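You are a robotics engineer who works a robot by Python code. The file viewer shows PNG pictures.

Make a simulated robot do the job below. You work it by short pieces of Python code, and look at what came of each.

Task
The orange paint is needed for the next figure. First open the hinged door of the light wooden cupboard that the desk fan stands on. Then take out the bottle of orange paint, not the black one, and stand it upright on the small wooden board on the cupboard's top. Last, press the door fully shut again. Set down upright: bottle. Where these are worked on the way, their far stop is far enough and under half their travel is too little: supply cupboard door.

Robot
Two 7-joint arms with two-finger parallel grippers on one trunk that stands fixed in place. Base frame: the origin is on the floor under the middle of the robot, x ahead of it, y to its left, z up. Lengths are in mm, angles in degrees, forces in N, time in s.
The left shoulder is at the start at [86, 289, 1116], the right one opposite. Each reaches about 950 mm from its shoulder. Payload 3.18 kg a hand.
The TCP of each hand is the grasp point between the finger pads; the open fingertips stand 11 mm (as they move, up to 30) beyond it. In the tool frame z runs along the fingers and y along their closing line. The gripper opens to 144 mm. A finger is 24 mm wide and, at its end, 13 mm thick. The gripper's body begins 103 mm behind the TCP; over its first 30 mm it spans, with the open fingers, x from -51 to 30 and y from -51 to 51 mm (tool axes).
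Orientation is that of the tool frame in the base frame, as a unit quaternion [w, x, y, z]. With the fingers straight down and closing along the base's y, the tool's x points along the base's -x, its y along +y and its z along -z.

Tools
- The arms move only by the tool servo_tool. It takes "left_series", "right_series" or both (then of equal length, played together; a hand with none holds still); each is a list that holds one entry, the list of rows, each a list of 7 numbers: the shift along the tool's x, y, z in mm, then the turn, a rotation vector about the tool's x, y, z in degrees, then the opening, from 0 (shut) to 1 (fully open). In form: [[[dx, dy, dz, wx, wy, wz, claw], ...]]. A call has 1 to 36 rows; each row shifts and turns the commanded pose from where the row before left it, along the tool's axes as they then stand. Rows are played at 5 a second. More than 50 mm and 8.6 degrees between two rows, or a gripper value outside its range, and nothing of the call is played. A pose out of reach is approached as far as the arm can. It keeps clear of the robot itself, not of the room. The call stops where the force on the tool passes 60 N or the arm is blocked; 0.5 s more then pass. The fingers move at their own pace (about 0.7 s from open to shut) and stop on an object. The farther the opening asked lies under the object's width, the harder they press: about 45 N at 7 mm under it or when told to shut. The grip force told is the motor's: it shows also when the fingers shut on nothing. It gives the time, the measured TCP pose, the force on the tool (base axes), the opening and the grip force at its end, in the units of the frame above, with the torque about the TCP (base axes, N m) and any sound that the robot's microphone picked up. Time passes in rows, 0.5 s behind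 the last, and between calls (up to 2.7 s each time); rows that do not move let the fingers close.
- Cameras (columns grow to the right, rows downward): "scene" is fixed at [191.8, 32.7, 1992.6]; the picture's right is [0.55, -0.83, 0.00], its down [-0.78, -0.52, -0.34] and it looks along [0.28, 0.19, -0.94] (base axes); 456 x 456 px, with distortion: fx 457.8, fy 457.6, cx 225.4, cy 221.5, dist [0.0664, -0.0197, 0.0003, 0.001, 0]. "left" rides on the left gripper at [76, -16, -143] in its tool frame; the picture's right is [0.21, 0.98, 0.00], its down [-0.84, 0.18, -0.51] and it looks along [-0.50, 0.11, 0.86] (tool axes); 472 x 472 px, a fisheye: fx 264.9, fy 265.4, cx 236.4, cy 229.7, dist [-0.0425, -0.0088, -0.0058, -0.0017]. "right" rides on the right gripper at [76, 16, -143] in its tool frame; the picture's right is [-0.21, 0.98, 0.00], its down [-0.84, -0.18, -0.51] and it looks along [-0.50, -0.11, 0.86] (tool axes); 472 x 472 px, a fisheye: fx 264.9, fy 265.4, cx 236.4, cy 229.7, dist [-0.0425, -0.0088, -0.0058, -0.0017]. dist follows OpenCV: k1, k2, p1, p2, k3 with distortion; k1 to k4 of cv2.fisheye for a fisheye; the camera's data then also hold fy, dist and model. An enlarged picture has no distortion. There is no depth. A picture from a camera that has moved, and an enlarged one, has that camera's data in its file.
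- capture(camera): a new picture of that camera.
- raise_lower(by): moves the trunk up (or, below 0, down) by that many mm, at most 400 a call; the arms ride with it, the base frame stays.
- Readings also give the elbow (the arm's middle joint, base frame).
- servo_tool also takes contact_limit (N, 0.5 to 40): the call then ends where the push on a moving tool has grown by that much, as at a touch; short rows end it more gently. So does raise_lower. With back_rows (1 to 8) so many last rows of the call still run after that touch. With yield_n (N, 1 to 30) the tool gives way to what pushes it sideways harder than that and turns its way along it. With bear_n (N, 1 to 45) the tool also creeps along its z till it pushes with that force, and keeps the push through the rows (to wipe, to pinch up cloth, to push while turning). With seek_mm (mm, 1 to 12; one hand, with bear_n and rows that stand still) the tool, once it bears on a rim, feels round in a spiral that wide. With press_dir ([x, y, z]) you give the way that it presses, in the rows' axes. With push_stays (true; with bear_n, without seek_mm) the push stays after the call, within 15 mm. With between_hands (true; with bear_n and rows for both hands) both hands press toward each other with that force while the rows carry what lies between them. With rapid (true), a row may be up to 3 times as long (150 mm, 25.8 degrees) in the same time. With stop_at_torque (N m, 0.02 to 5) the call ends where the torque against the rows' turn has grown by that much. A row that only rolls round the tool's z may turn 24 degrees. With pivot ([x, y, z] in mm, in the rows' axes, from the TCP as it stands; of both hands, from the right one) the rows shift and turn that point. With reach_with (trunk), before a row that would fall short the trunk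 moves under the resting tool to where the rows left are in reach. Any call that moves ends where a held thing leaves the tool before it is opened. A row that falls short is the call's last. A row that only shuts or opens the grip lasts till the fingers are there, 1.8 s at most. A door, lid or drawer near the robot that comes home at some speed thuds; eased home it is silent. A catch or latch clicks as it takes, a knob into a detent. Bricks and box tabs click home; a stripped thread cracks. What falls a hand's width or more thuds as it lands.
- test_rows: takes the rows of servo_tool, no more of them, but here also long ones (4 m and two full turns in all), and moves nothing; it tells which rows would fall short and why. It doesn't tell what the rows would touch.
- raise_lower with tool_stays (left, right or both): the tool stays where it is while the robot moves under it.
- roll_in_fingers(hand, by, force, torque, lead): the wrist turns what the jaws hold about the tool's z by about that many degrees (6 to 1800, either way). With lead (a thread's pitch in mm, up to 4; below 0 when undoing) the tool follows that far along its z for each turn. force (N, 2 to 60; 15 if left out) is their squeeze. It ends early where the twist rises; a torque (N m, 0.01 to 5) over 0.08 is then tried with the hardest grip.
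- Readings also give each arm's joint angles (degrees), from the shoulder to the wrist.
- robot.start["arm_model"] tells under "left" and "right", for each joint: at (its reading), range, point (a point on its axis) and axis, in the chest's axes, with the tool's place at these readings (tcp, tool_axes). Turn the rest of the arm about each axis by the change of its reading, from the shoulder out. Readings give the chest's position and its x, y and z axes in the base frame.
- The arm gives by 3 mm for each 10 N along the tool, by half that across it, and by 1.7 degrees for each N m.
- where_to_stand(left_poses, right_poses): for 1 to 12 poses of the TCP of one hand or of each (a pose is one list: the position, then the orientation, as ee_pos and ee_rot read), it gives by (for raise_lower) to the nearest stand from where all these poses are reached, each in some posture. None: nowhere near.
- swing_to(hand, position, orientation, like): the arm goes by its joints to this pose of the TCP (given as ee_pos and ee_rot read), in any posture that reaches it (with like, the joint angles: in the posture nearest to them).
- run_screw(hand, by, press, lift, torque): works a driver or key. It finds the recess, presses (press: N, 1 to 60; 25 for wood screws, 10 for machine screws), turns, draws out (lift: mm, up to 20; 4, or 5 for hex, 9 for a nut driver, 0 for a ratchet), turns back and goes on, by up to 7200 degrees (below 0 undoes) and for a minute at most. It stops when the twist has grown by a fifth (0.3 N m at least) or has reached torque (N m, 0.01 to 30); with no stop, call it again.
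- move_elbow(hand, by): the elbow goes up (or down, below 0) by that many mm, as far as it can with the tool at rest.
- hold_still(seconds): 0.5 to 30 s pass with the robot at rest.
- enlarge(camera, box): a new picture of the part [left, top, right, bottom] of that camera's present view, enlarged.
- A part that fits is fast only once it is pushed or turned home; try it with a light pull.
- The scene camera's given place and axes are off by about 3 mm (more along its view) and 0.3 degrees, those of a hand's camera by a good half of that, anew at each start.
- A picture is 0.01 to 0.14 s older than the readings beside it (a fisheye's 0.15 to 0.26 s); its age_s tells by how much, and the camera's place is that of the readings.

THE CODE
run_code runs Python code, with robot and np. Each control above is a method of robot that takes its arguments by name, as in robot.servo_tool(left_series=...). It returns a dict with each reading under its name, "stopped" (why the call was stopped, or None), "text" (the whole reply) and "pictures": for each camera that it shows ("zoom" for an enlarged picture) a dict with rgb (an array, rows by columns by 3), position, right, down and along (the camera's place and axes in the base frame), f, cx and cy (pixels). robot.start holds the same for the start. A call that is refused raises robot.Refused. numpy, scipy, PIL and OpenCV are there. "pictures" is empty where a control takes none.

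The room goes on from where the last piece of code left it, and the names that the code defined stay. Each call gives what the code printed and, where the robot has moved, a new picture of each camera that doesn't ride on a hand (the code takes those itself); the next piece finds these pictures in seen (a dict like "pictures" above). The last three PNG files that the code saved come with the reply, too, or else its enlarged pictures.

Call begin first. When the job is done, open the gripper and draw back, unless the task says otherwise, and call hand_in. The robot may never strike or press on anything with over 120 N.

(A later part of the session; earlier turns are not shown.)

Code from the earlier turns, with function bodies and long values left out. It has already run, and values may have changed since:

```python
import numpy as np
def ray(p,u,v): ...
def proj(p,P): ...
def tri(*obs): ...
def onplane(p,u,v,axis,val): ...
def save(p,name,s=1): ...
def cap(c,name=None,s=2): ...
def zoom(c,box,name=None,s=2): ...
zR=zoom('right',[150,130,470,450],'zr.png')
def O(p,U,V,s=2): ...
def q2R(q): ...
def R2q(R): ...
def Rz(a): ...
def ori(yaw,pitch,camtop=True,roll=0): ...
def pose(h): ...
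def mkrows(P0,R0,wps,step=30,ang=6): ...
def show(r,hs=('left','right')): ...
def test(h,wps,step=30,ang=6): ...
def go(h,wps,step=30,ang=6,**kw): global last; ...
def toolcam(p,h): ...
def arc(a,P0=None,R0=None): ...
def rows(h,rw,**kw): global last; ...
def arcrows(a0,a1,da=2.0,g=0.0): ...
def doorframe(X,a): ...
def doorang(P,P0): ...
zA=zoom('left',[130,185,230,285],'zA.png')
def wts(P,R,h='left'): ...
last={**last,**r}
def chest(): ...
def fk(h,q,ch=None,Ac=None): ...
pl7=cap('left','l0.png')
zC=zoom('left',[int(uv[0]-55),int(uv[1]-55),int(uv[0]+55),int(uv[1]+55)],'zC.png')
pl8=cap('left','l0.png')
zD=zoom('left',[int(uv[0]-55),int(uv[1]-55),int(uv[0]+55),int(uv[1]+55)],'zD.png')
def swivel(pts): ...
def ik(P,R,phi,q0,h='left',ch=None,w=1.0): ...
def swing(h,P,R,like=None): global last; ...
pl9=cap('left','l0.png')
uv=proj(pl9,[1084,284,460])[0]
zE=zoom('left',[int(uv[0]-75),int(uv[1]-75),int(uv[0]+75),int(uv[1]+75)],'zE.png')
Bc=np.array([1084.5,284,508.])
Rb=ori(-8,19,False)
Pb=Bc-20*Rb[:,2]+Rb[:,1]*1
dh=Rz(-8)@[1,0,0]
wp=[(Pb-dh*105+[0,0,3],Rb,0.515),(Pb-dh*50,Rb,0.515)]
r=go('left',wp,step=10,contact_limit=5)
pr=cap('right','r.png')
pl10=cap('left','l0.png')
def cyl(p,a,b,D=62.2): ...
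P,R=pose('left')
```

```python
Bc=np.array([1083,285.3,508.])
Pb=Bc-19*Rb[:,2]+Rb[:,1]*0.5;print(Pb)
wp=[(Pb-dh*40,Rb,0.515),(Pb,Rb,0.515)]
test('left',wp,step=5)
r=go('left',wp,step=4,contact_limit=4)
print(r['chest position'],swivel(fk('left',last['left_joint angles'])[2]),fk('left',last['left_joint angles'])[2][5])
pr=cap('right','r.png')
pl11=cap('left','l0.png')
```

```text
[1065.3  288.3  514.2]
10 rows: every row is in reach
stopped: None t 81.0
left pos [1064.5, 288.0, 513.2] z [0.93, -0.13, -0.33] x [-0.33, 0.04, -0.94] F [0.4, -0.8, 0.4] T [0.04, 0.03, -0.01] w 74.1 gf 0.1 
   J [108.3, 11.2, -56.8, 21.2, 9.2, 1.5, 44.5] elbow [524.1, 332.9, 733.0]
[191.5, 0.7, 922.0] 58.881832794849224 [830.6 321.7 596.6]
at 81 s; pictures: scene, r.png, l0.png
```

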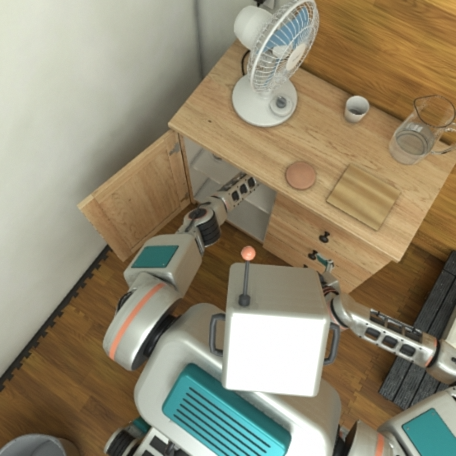

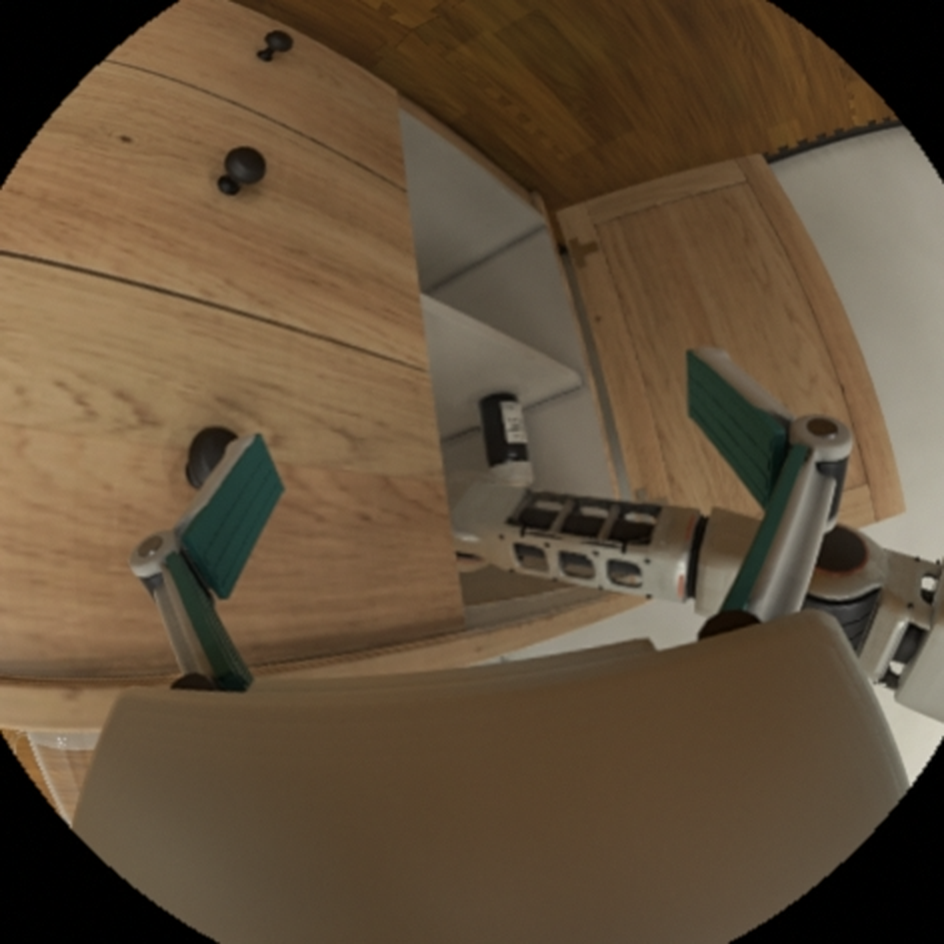

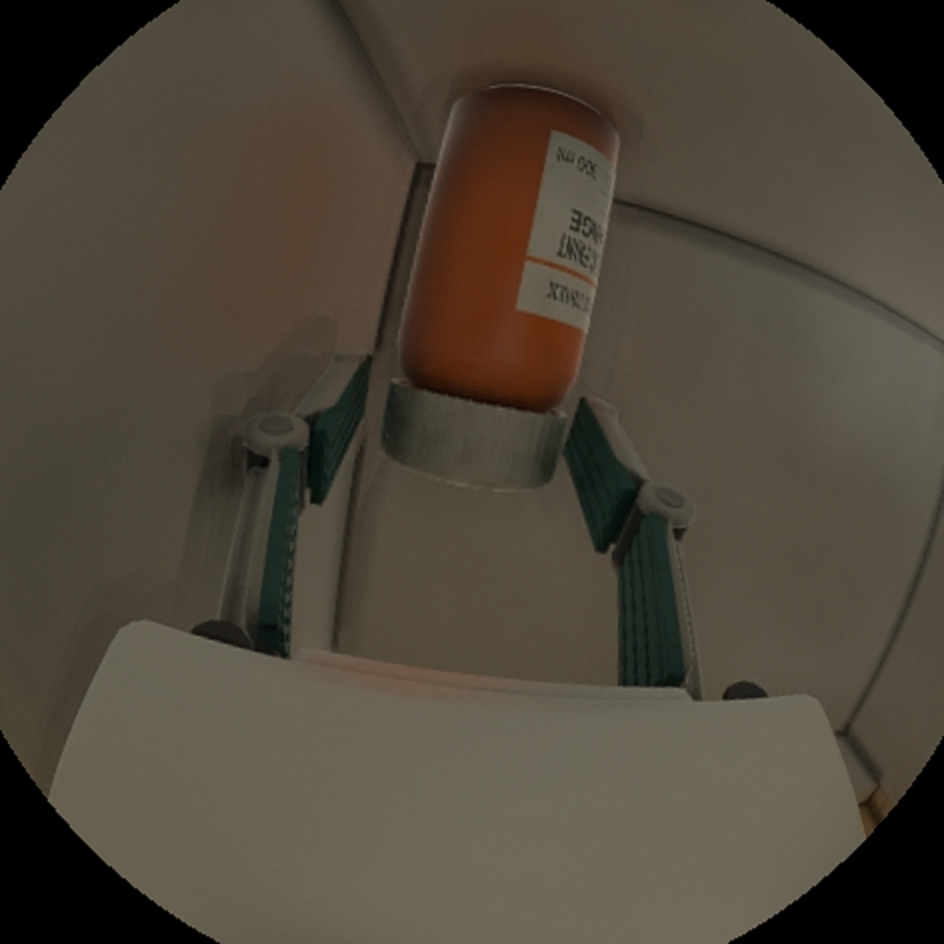

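```python
P,R=pose('left')
for a,b in(((383,425),(560,455)),((401,345),(583,365))):
    X,X2=cyl(pl11,a,b);print(X,X2,R.T@(X-P),R.T@(X2-P))
print(tri(O(zD,526,250),O(zE,570,290),O(pl11,552,131)))
for U,V in((500,570),(530,576),(560,582)): print(onplane(*O(pr,U,V),1,325),onplane(*O(pr,U,V),1,300))
zG=zoom('left',[170,160,310,300],'zG.png')
```

```text
[1086.1  284.9  515.5] [1083.   285.   515.1] [-9.4 -0.1 19.8] [-8.  -0.4 17.1]
[1085.4  286.   485. ] [1083.   286.1  485. ] [19.7  0.9 29.2] [20.5  0.6 26.9]
(array([1053.2,  291.3,  412.1]), array([1.5, 0.5, 1.2]))
[803.3 325.  645.5] [785.4 300.  647. ]
[771.  325.  656.4] [755.  300.  657.2]
[740.8 325.  666.8] [726.7 300.  667. ]
at 81 s; pictures: zG.png
```

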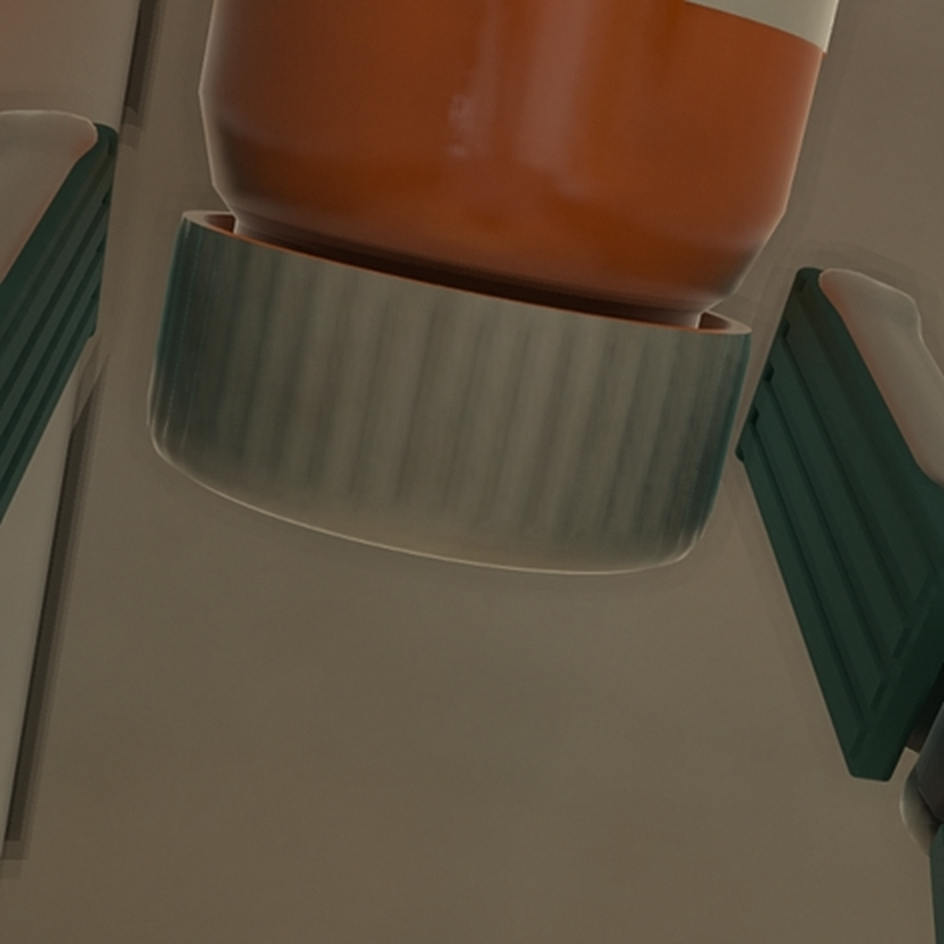

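```python
P,R=pose('left')
d=R.T@np.array([2.5,0,3.]);
r=rows('left',[[*d,0,0,0,0.515],[0,0,0,0,0,0,0.515]],contact_limit=4)
r=rows('left',[[0,0,0,0,0,0,g] for g in (0.48,0.455,0.43,0.41,0.39,0.36,0.33,0.33,0.33)])
print(r.get('left_mean force'))
pl12=cap('left','l0.png')
```

```text
stopped: None t 81.7
left pos [1066.4, 286.9, 516.0] z [0.93, -0.13, -0.33] x [-0.33, 0.04, -0.94] F [0.1, 0.0, -0.2] T [-0.02, 0.0, -0.01] w 74.1 gf 0.0 
   J [109.1, 10.9, -58.5, 20.0, 9.8, 2.0, 45.4] elbow [523.7, 328.7, 733.2]
stopped: None t 84.8
left pos [1066.5, 287.2, 516.3] z [0.94, -0.14, -0.33] x [-0.32, 0.05, -0.95] F [0.6, -0.4, -0.2] T [0.01, 0.0, 0.02] w 59.7 gf 42.0 
   J [109.2, 10.6, -58.5, 19.1, 9.3, 3.3, 44.9] elbow [524.7, 329.1, 733.5]
[0.18, 0.27, 0.19]
at 85 s; pictures: scene, l0.png
```

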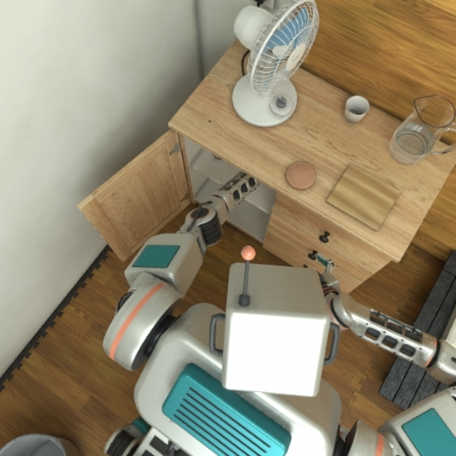

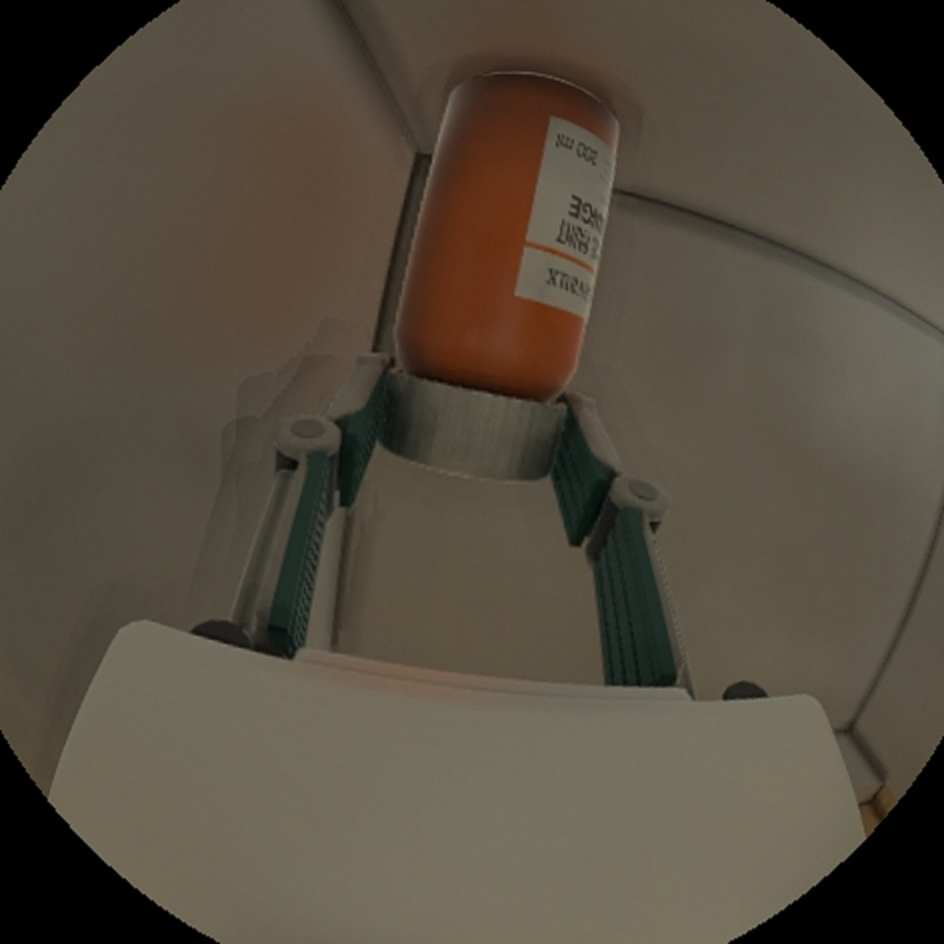

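```python
G=0.33
Pgrip,Rgrip=pose('left')
r=go('left',[(Pgrip+[-1,0.5,6],Rgrip,G),(Pgrip+[-8,2,11],Rgrip,G)],step=3)
r=robot.hold_still(seconds=0.6);last={**last,**r};print(r['left_mean force'],r['left_ft_torque'],r['left_grip_width'])
pl13=cap('left','l0.png')
```

```text
stopped: None t 86.5
left pos [1058.1, 291.1, 528.8] z [0.93, -0.13, -0.33] x [-0.33, 0.05, -0.94] F [0.3, -1.0, -2.6] T [0.0, 0.06, 0.02] w 59.7 gf 41.4 
   J [105.7, 16.5, -55.7, 33.5, 10.8, -5.8, 46.4] elbow [507.7, 368.7, 717.2]
[-0.22, 0.13, -3.14] [0.01, 0.04, 0.01] 59.7
at 87 s; pictures: scene, l0.png
```

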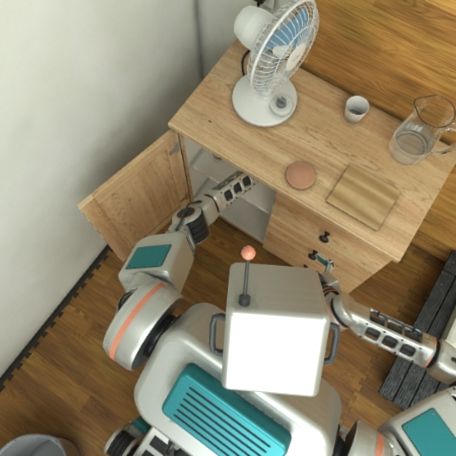

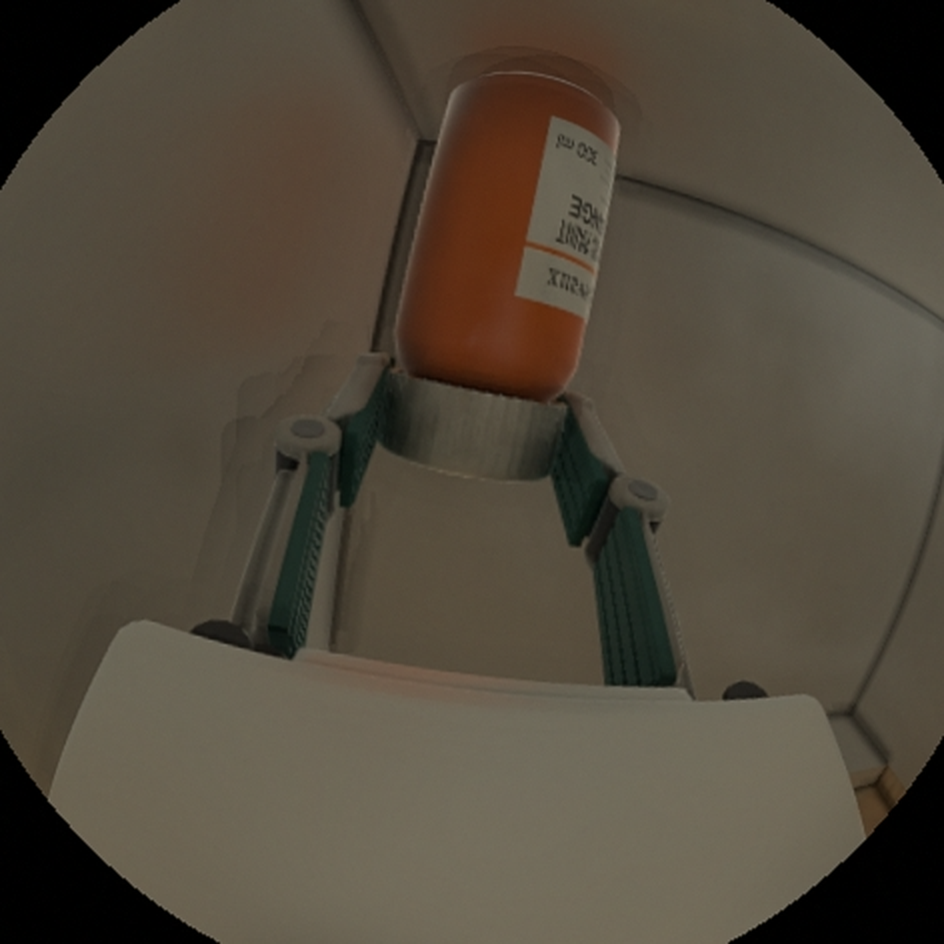

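```python
r=go('left',[(np.array([1020,305,528.]),Rgrip,G),(np.array([920,325,530.]),Rgrip,G)],step=8,contact_limit=6)
pr=cap('right','r.png')
if not r['stopped']:
    wp=[(np.array([800,340,540.]),Rgrip,G),(np.array([680,350,550.]),Rgrip,G)]
    t=test('left',wp,step=14)
    if 'every row' in t['text']: r=go('left',wp,step=14)
pl=cap('left','l0.png')
```

```text
stopped: None t 93.4
left pos [920.5, 323.7, 528.7] z [0.93, -0.14, -0.33] x [-0.32, 0.05, -0.94] F [-0.3, -0.1, -3.2] T [0.01, 0.04, -0.03] w 59.7 gf 41.6 
   J [79.3, 35.7, -39.8, 82.1, 6.9, -27.5, 55.2] elbow [375.6, 483.0, 649.9]
18 rows: every row is in reach
stopped: None t 97.5
left pos [681.0, 348.8, 548.9] z [0.94, -0.14, -0.32] x [-0.32, 0.05, -0.95] F [-0.1, -0.1, -3.6] T [0.01, 0.03, 0.01] w 59.0 gf 41.3 
   J [33.3, 50.8, -16.0, 125.2, -9.1, -36.5, 72.3] elbow [164.2, 564.0, 672.7]
at 97 s; pictures: scene, r.png, l0.png
```

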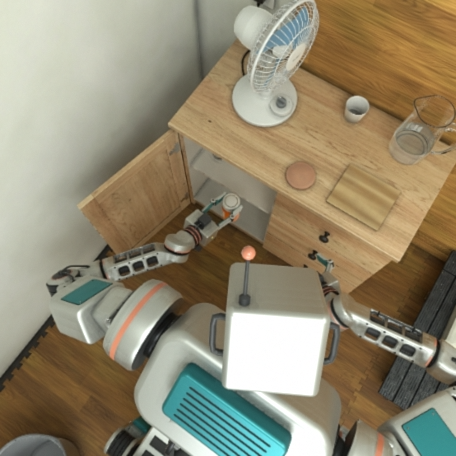

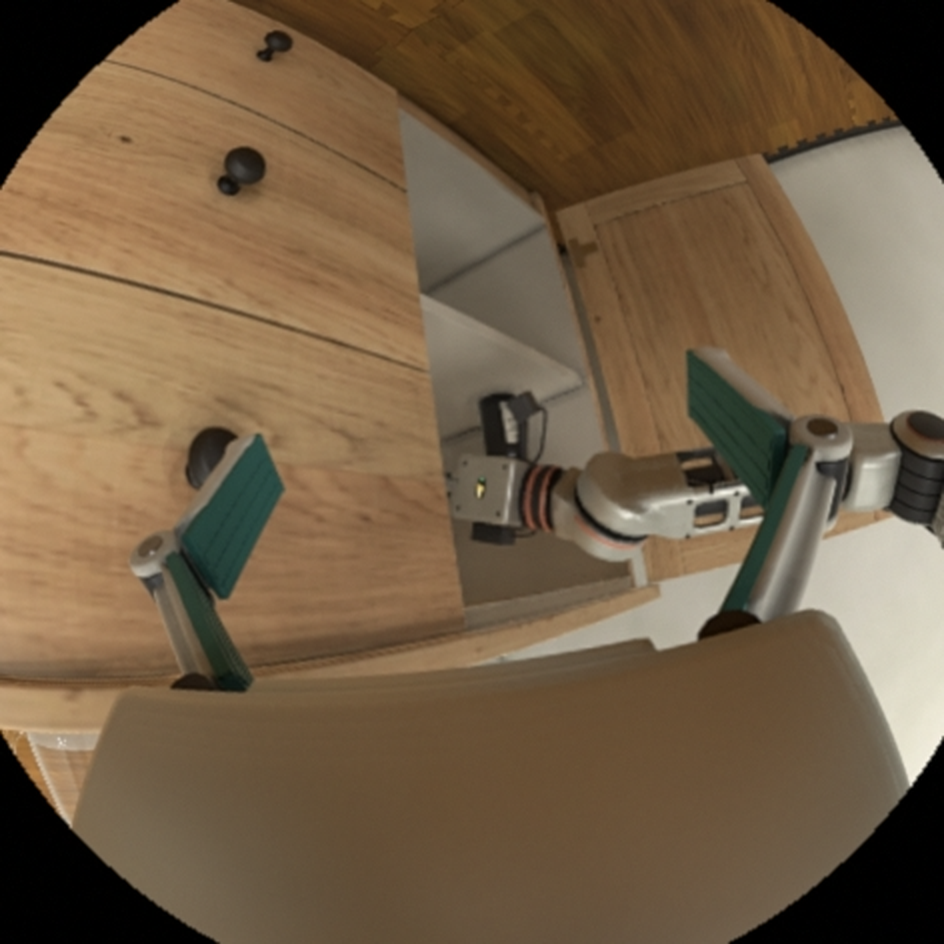

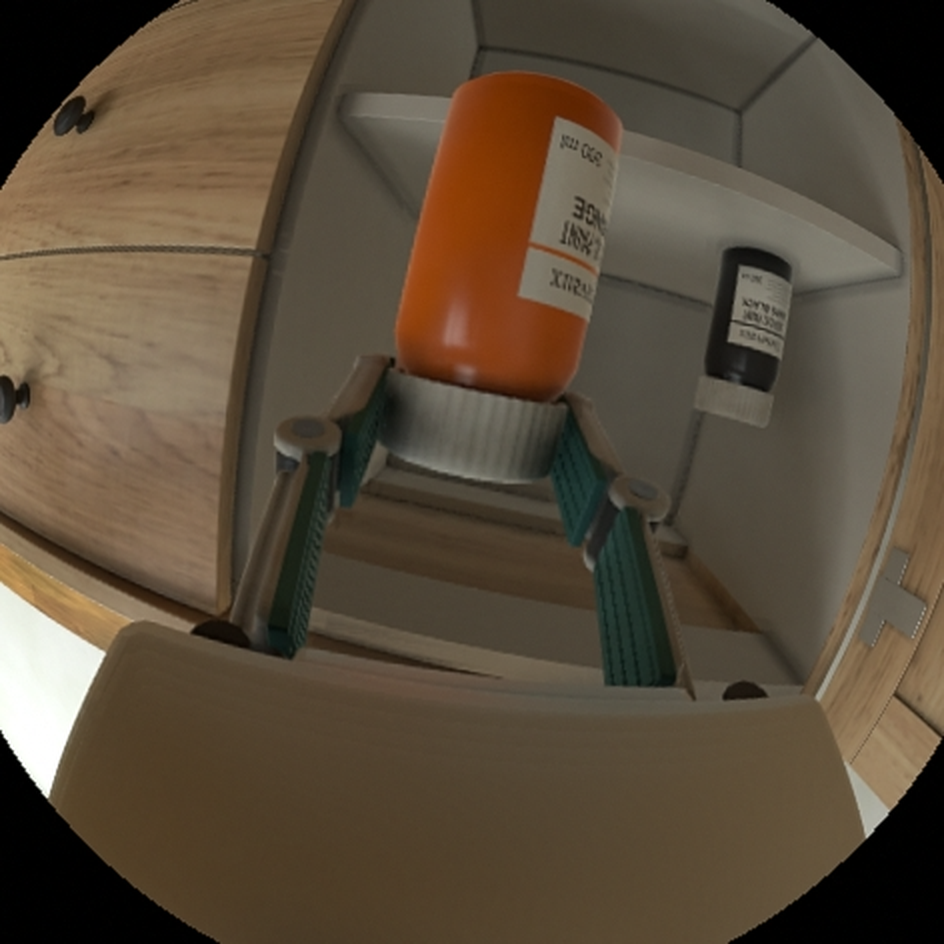

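```python
r=go('left',[(np.array([645,355,570.]),Rgrip,G)],step=10)
wp=[(np.array([520,-250,740.]),ori(25,65,False),1.0)]
t=test('right',wp,step=25)
if 'every row' in t['text']: go('right',wp,step=25)
r=robot.raise_lower(by=199);last={**last,**r};show(r);print(r['chest position'])
pl=cap('left','l0.png')
pr=cap('right','r.png')
```

```text
stopped: None t 99.0
left pos [646.0, 357.3, 570.2] z [0.93, -0.14, -0.33] x [-0.32, 0.05, -0.94] F [-0.2, 0.6, -2.1] T [0.01, 0.02, 0.03] w 59.0 gf 42.1 
   J [23.8, 53.7, -9.1, 132.2, -8.9, -38.1, 74.1] elbow [131.7, 580.5, 694.6]
13 rows: right hand would fall short: row 7, 8, 9, 10, 11, 12, 13 (row 7: joint 4 at its end (1 is at the shoulder); short by 27.0 mm and 3.0 degrees; the last pose is in reach with the trunk moved by 100.0 mm; with reach_with the robot looks for a place from which the rows are in reach)
stopped: None t 102.1
left pos [644.4, 358.3, 769.1] z [0.93, -0.14, -0.33] x [-0.33, 0.05, -0.94] F [-0.1, 0.0, -2.9] T [0.0, 0.06, 0.0] w 59.0 gf 41.7 
   J [6.0, 39.9, -12.6, 114.9, 16.3, -36.7, 42.2] elbow [98.0, 515.5, 829.7]
right pos [602.4, 41.4, 819.1] z [0.35, 0.61, -0.71] x [-0.36, -0.61, -0.71] F [0.1, -0.6, 1.5] T [-0.02, -0.02, 0.03] w 144.0 gf 0.1 
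   J [99.2, 26.0, -108.1, 104.8, -132.1, 37.2, -151.5] elbow [425.5, -423.5, 1101.3]
[66.9, -0.4, 1117.7]
at 102 s; pictures: scene, l0.png, r.png
```

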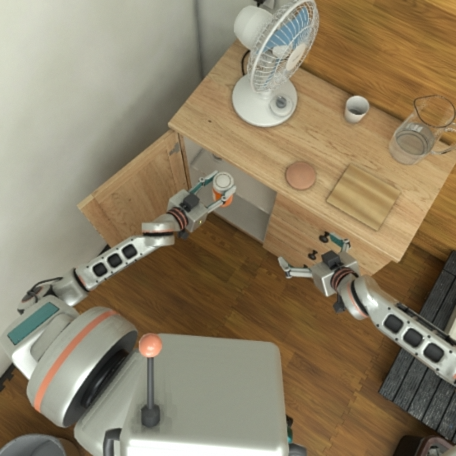

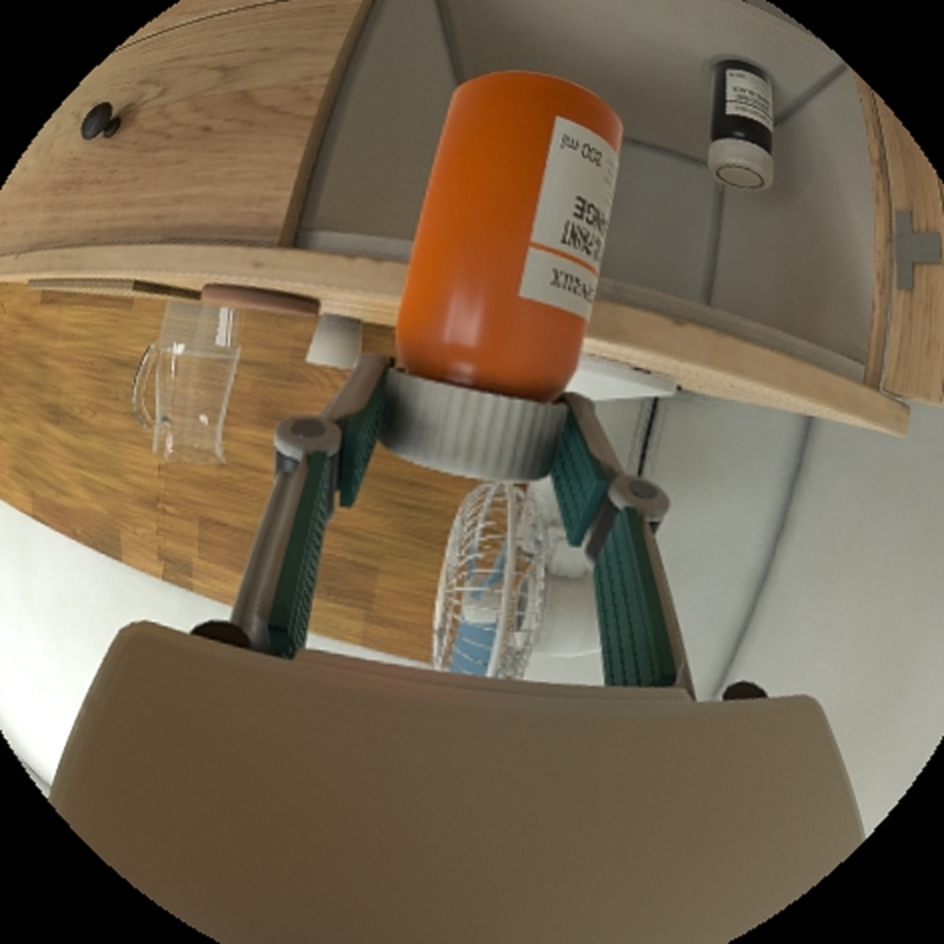

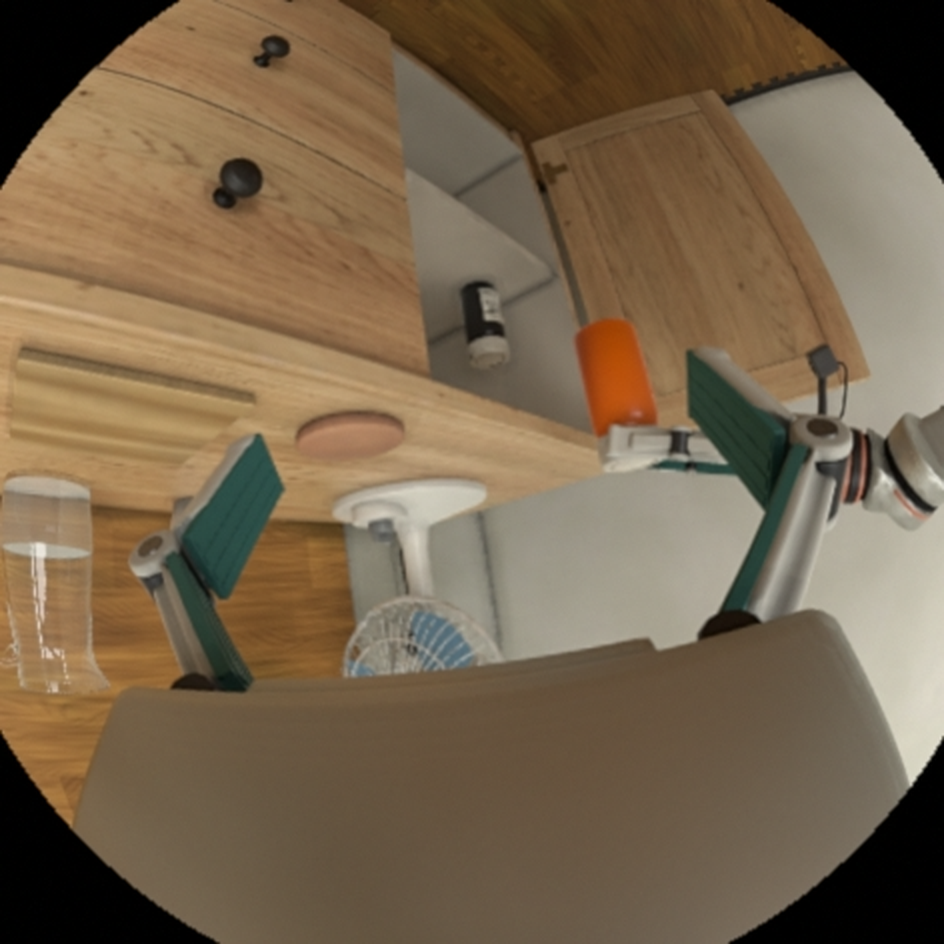

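```python
prA=pr
wp=[(np.array([620,-290,860.]),ori(35,55,False),1.0)]
t=test('right',wp,step=25)
if 'every row' in t['text']: go('right',wp,step=25)
r=go('left',[(np.array([645,355,905.]),Rgrip,G)],step=15)
prB=cap('right','r.png')
zS2=zoom('scene',[310,145,410,245],'zs.png')
```

```text
14 rows: every row is in reach
stopped: None t 105.6
right pos [620.0, -290.4, 861.2] z [0.47, 0.33, -0.82] x [-0.67, -0.47, -0.57] F [0.6, 0.5, 0.0] T [-0.02, -0.03, 0.0] w 144.0 gf 0.1 
   J [113.7, 63.7, -116.1, 114.8, -114.9, 48.7, -171.6] elbow [269.9, -601.5, 1150.2]
stopped: None t 108.2
left pos [644.8, 354.2, 902.4] z [0.94, -0.14, -0.32] x [-0.32, 0.05, -0.95] F [-0.2, 0.4, -3.9] T [-0.03, 0.05, -0.03] w 59.0 gf 42.1 
   J [14.7, 47.7, -9.5, 127.5, 33.8, -57.5, 48.9] elbow [137.8, 552.6, 874.0]
at 108 s; pictures: scene, r.png, zs.png
```

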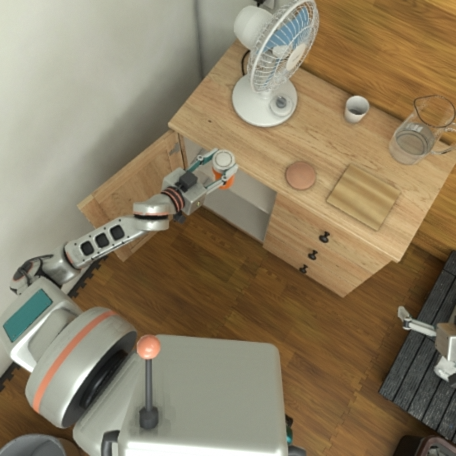

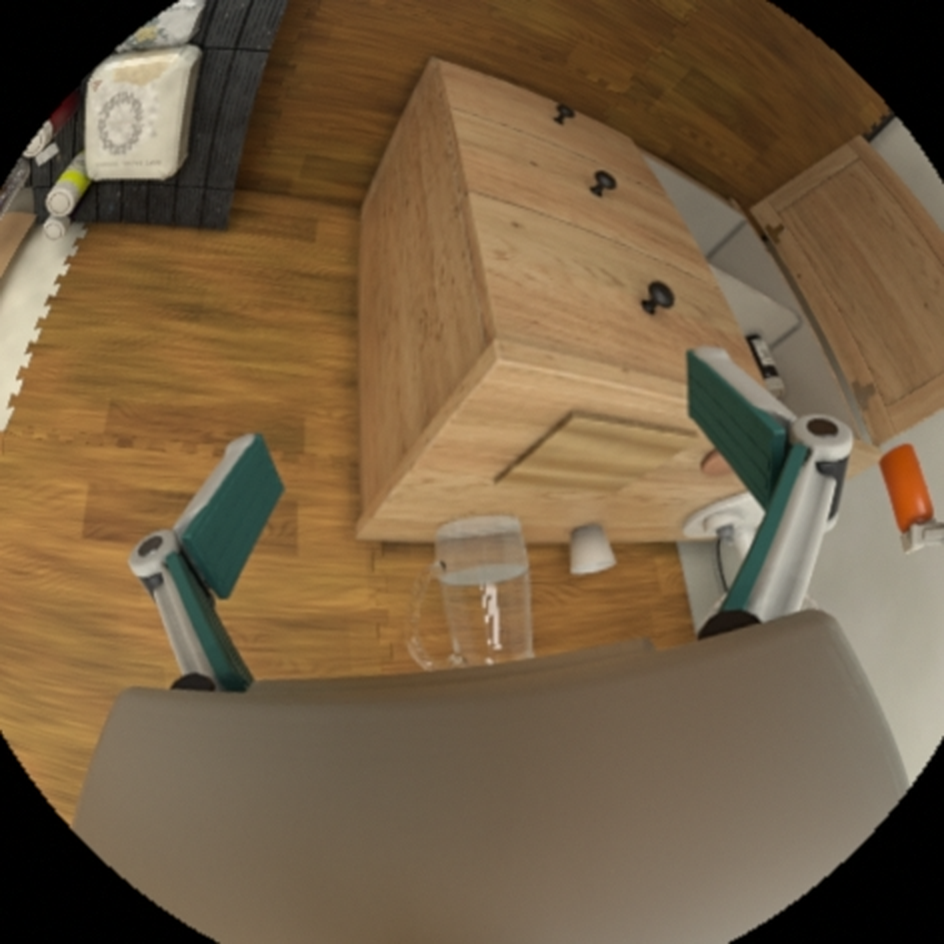

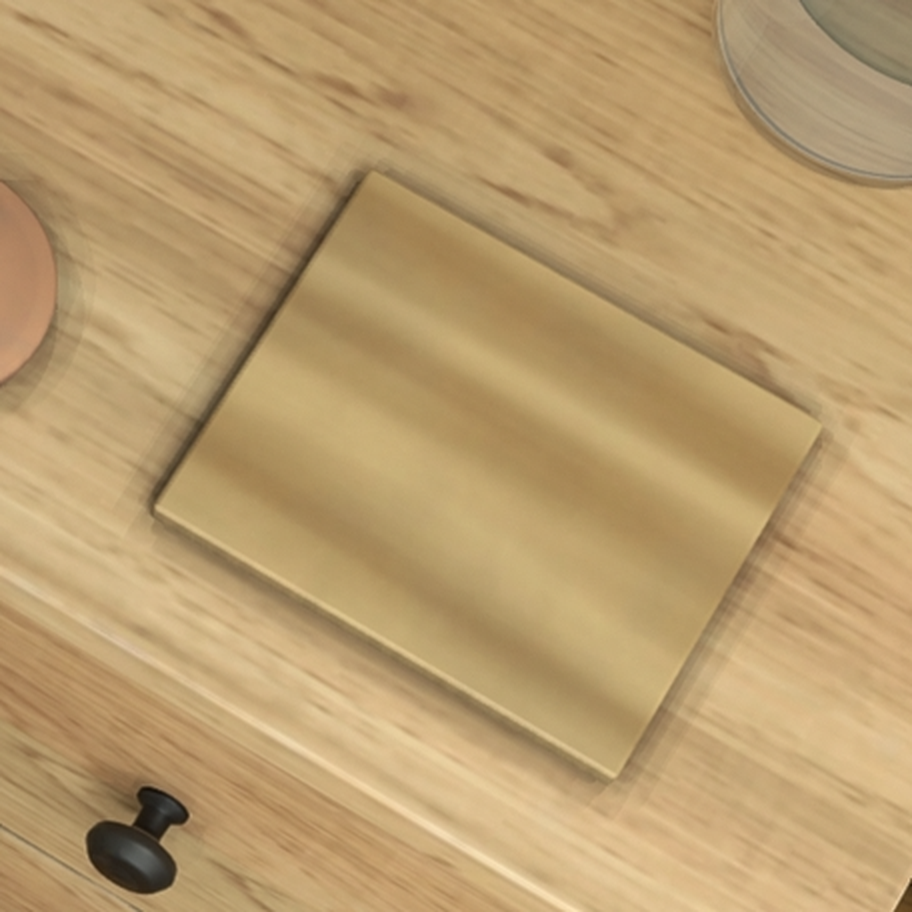

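```python
c1=tri(O(zS2,614,776),O(prB,573,417),O(prA,19,357),O(zR,176,302));c2=tri(O(zS2,155,509),O(prA,256,403),O(zR,280,286));c3=tri(O(zS2,823,428),O(prB,499,483));c4=tri(O(zS2,373,171),O(prB,612,490))
for c in(c1,c2,c3,c4):print(c)
zb=np.mean([c[0][2] for c in(c1,c2,c3)])
Cb=np.mean([onplane(*O(zS2,*uv),2,zb) for uv in((614,776),(155,509),(823,428),(373,171))],0);print(Cb)
base_t=Rgrip.T@(np.array([1084.5,285.3,390])-Pgrip);print(base_t)
Rp=Rz(-17)@Rgrip
Pp=Cb-Rp@base_t;print(Pp)
wp=[(np.array([720,170,915.]),Rz(-10)@Rgrip,G),(Pp+[0,0,40],Rp,G)]
t=test('left',wp,step=15)
if 'every row' in t['text']: r=go('left',wp,step=15)
pl=cap('left','l0.png')
pr=cap('right','r.png')
```

```text
(array([791.9, -96.2, 725.6]), array([3.4, 2.1, 2.3, 2.4]))
(array([787.8,  71.6, 729.8]), array([3. , 1.6, 4. ]))
(array([932.4, -97.8, 726.4]), array([1.7, 1.7]))
(array([939.4,  68.4, 720.1]), array([1.1, 1.1]))
[860.5 -14.6 727.3]
[113.5   0.5  58.3]
[843.9  -7.5 853.6]
29 rows: every row is in reach
stopped: None t 114.7
left pos [844.8, -7.4, 895.9] z [0.86, -0.4, -0.33] x [-0.3, 0.14, -0.94] F [-0.1, 0.0, -3.3] T [0.01, 0.04, 0.0] w 59.0 gf 42.4 
   J [57.7, 3.7, -40.7, 74.5, 24.0, -48.2, 34.4] elbow [373.4, 292.7, 890.4]
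at 115 s; pictures: scene, l0.png, r.png
```

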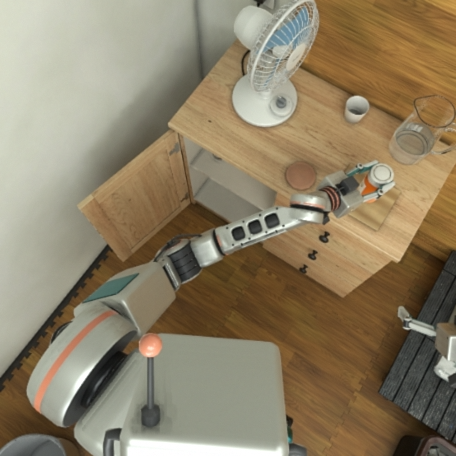

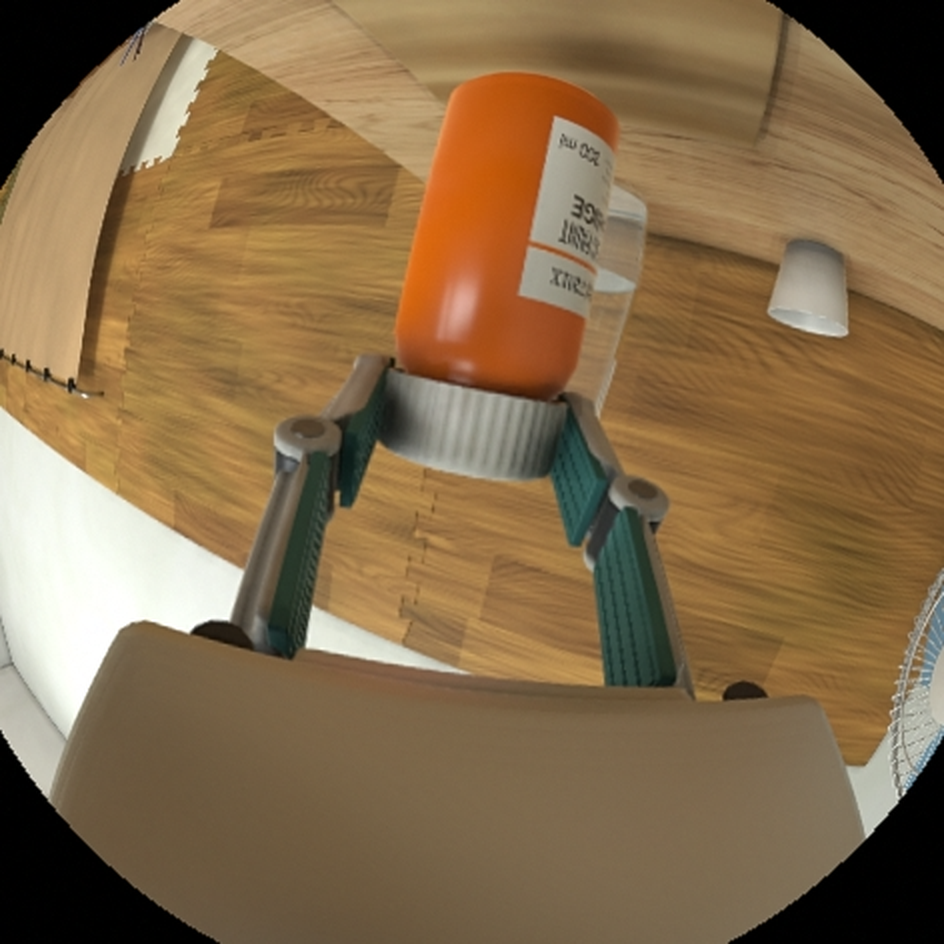

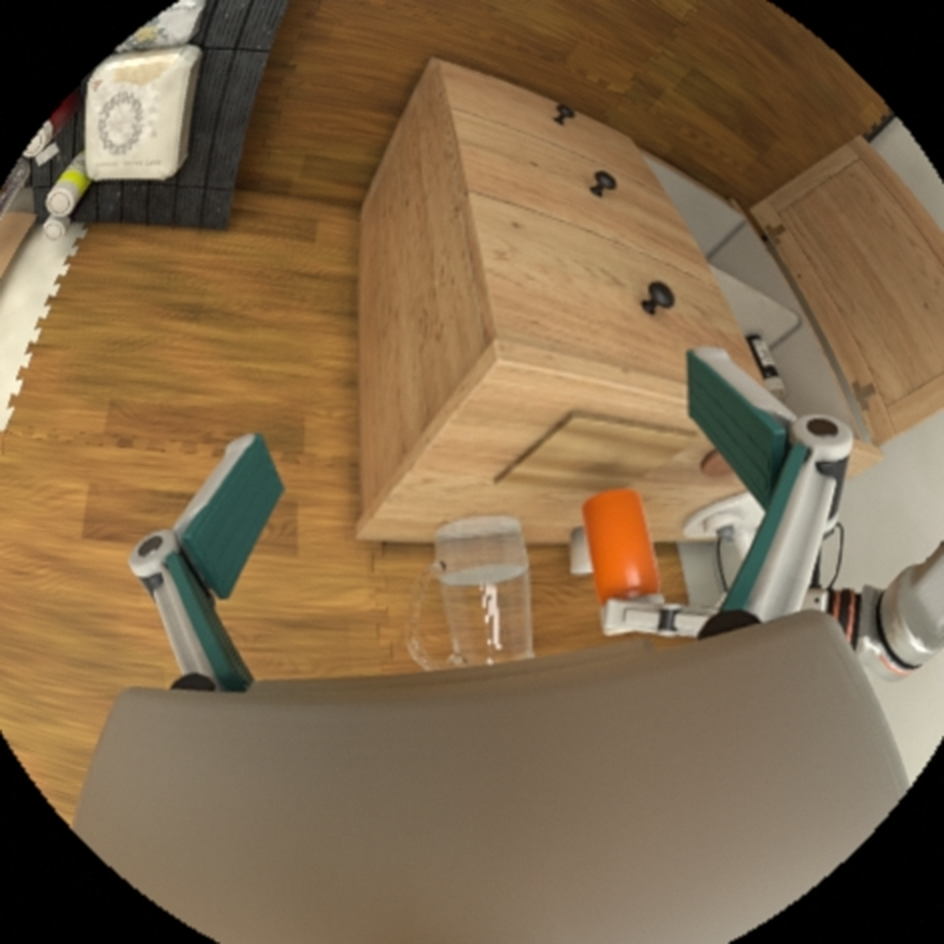

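```python
r=go('left',[(Pp+[0,0,14],Rp,G)],step=6,contact_limit=3)
if not r['stopped']:
    r=go('left',[(Pp+[0,0,-12],Rp,G)],step=1.2,contact_limit=3)
r=robot.hold_still(seconds=0.6);last={**last,**r};print(r['left_mean force'],r['left_ft_torque'],r['left_grip_width'],r['left_ee_pos'])
pl=cap('left','l0.png')
z=zoom('right',[240,190,360,310],'z.png')
```

```text
stopped: None t 116.3
left pos [844.4, -5.7, 865.7] z [0.85, -0.41, -0.33] x [-0.3, 0.14, -0.94] F [-0.8, -0.1, -4.3] T [0.0, 0.06, 0.01] w 59.0 gf 41.4 
   J [56.6, 4.6, -42.7, 72.6, 22.3, -43.8, 34.6] elbow [369.7, 296.6, 883.9]
stopped: stopped in row 17 (left hand): the force on the tool changed by as much as was asked; the commanded pose now lies on the row's line, as far along as the tool got t 120.2
left pos [843.8, -7.3, 851.9] z [0.85, -0.41, -0.32] x [-0.29, 0.15, -0.95] F [0.5, 0.4, 1.0] T [-0.02, -0.04, 0.01] w 59.0 gf 42.1 
   J [55.6, 4.2, -42.9, 71.2, 20.0, -41.2, 34.2] elbow [361.4, 294.6, 879.5]
[0.8, 0.28, 1.15] [-0.03, -0.05, 0.01] 59.0 [843.6, -7.5, 851.9]
at 121 s; pictures: scene, l0.png, z.png
```

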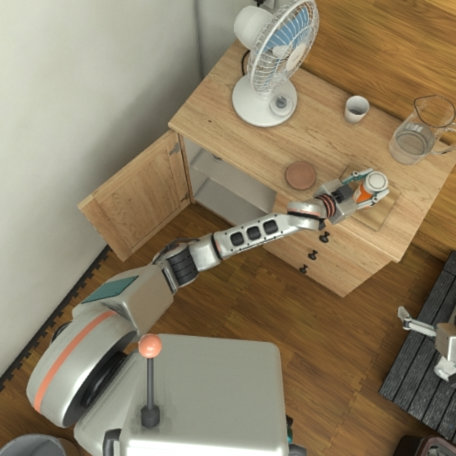

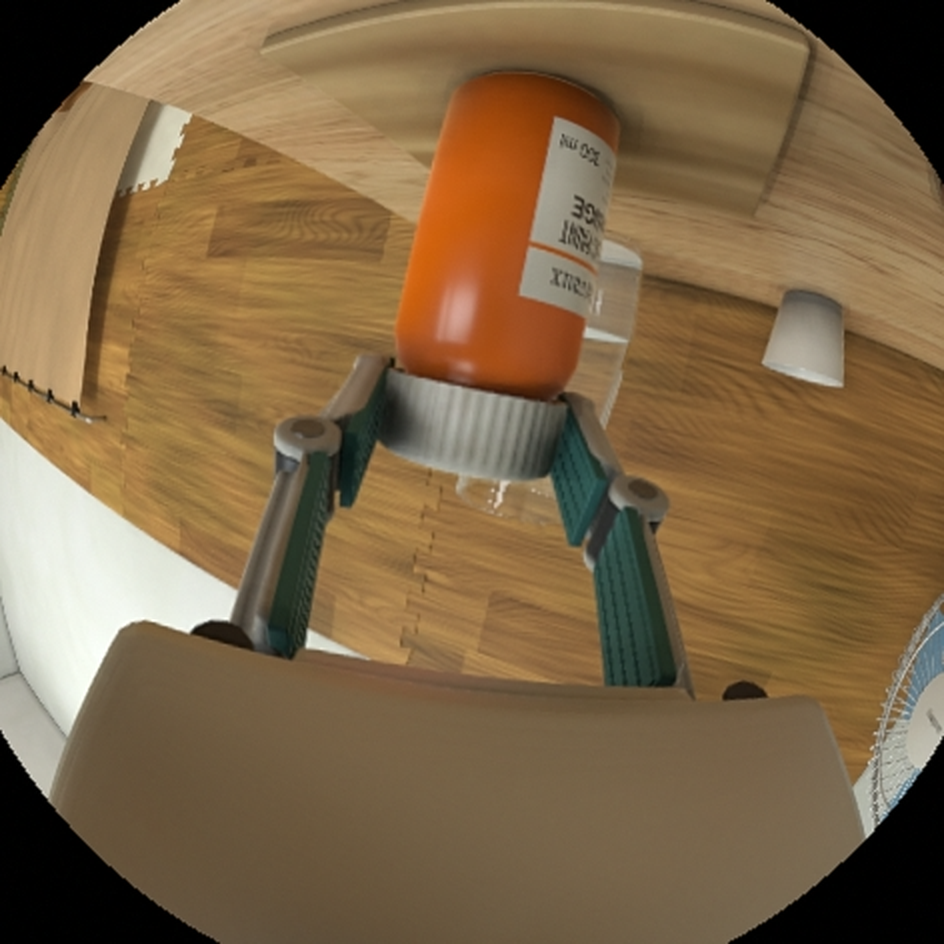

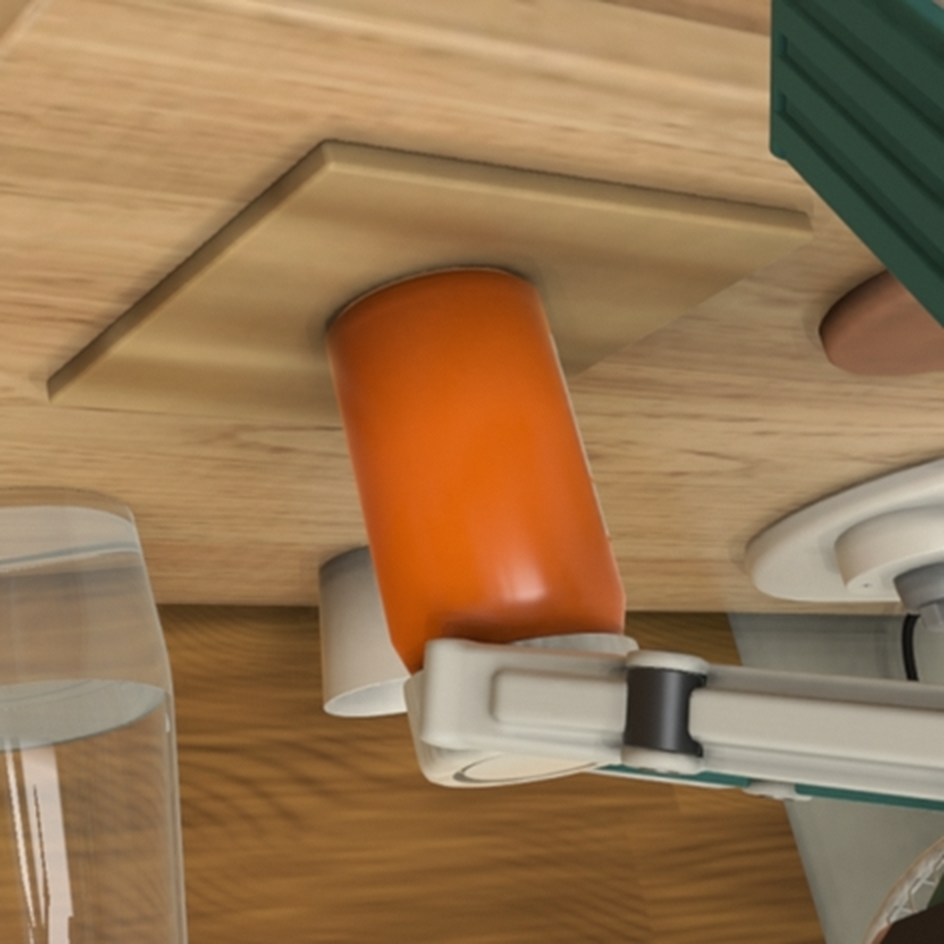

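```python
r=rows('left',[[0,0,0,0,0,0,g] for g in (0.39,0.42,0.45,0.49,0.55,0.62,0.7,0.7)])
P,R=pose('left')
r=go('left',[(P-R[:,2]*60,R,0.7),(P-R[:,2]*170,R,0.7)],step=15)
pl=cap('left','l0.png')
z=zoom('right',[240,190,360,310],'z.png')
```

```text
stopped: None t 123.3
left pos [843.5, -7.4, 852.0] z [0.85, -0.41, -0.33] x [-0.29, 0.15, -0.95] F [-1.3, 0.1, 0.3] T [-0.01, -0.02, 0.0] w 101.2 gf 0.5 
   J [55.6, 4.2, -42.8, 71.2, 20.3, -41.4, 34.2] elbow [361.4, 294.6, 879.5]
stopped: None t 126.5
left pos [699.7, 62.2, 907.3] z [0.85, -0.41, -0.33] x [-0.29, 0.14, -0.95] F [-0.3, 0.3, -0.9] T [0.01, -0.04, 0.02] w 101.2 gf 0.5 
   J [40.1, 17.5, -37.0, 113.3, 27.9, -67.7, 43.1] elbow [283.2, 378.3, 823.1]
at 126 s; pictures: scene, l0.png, z.png
```

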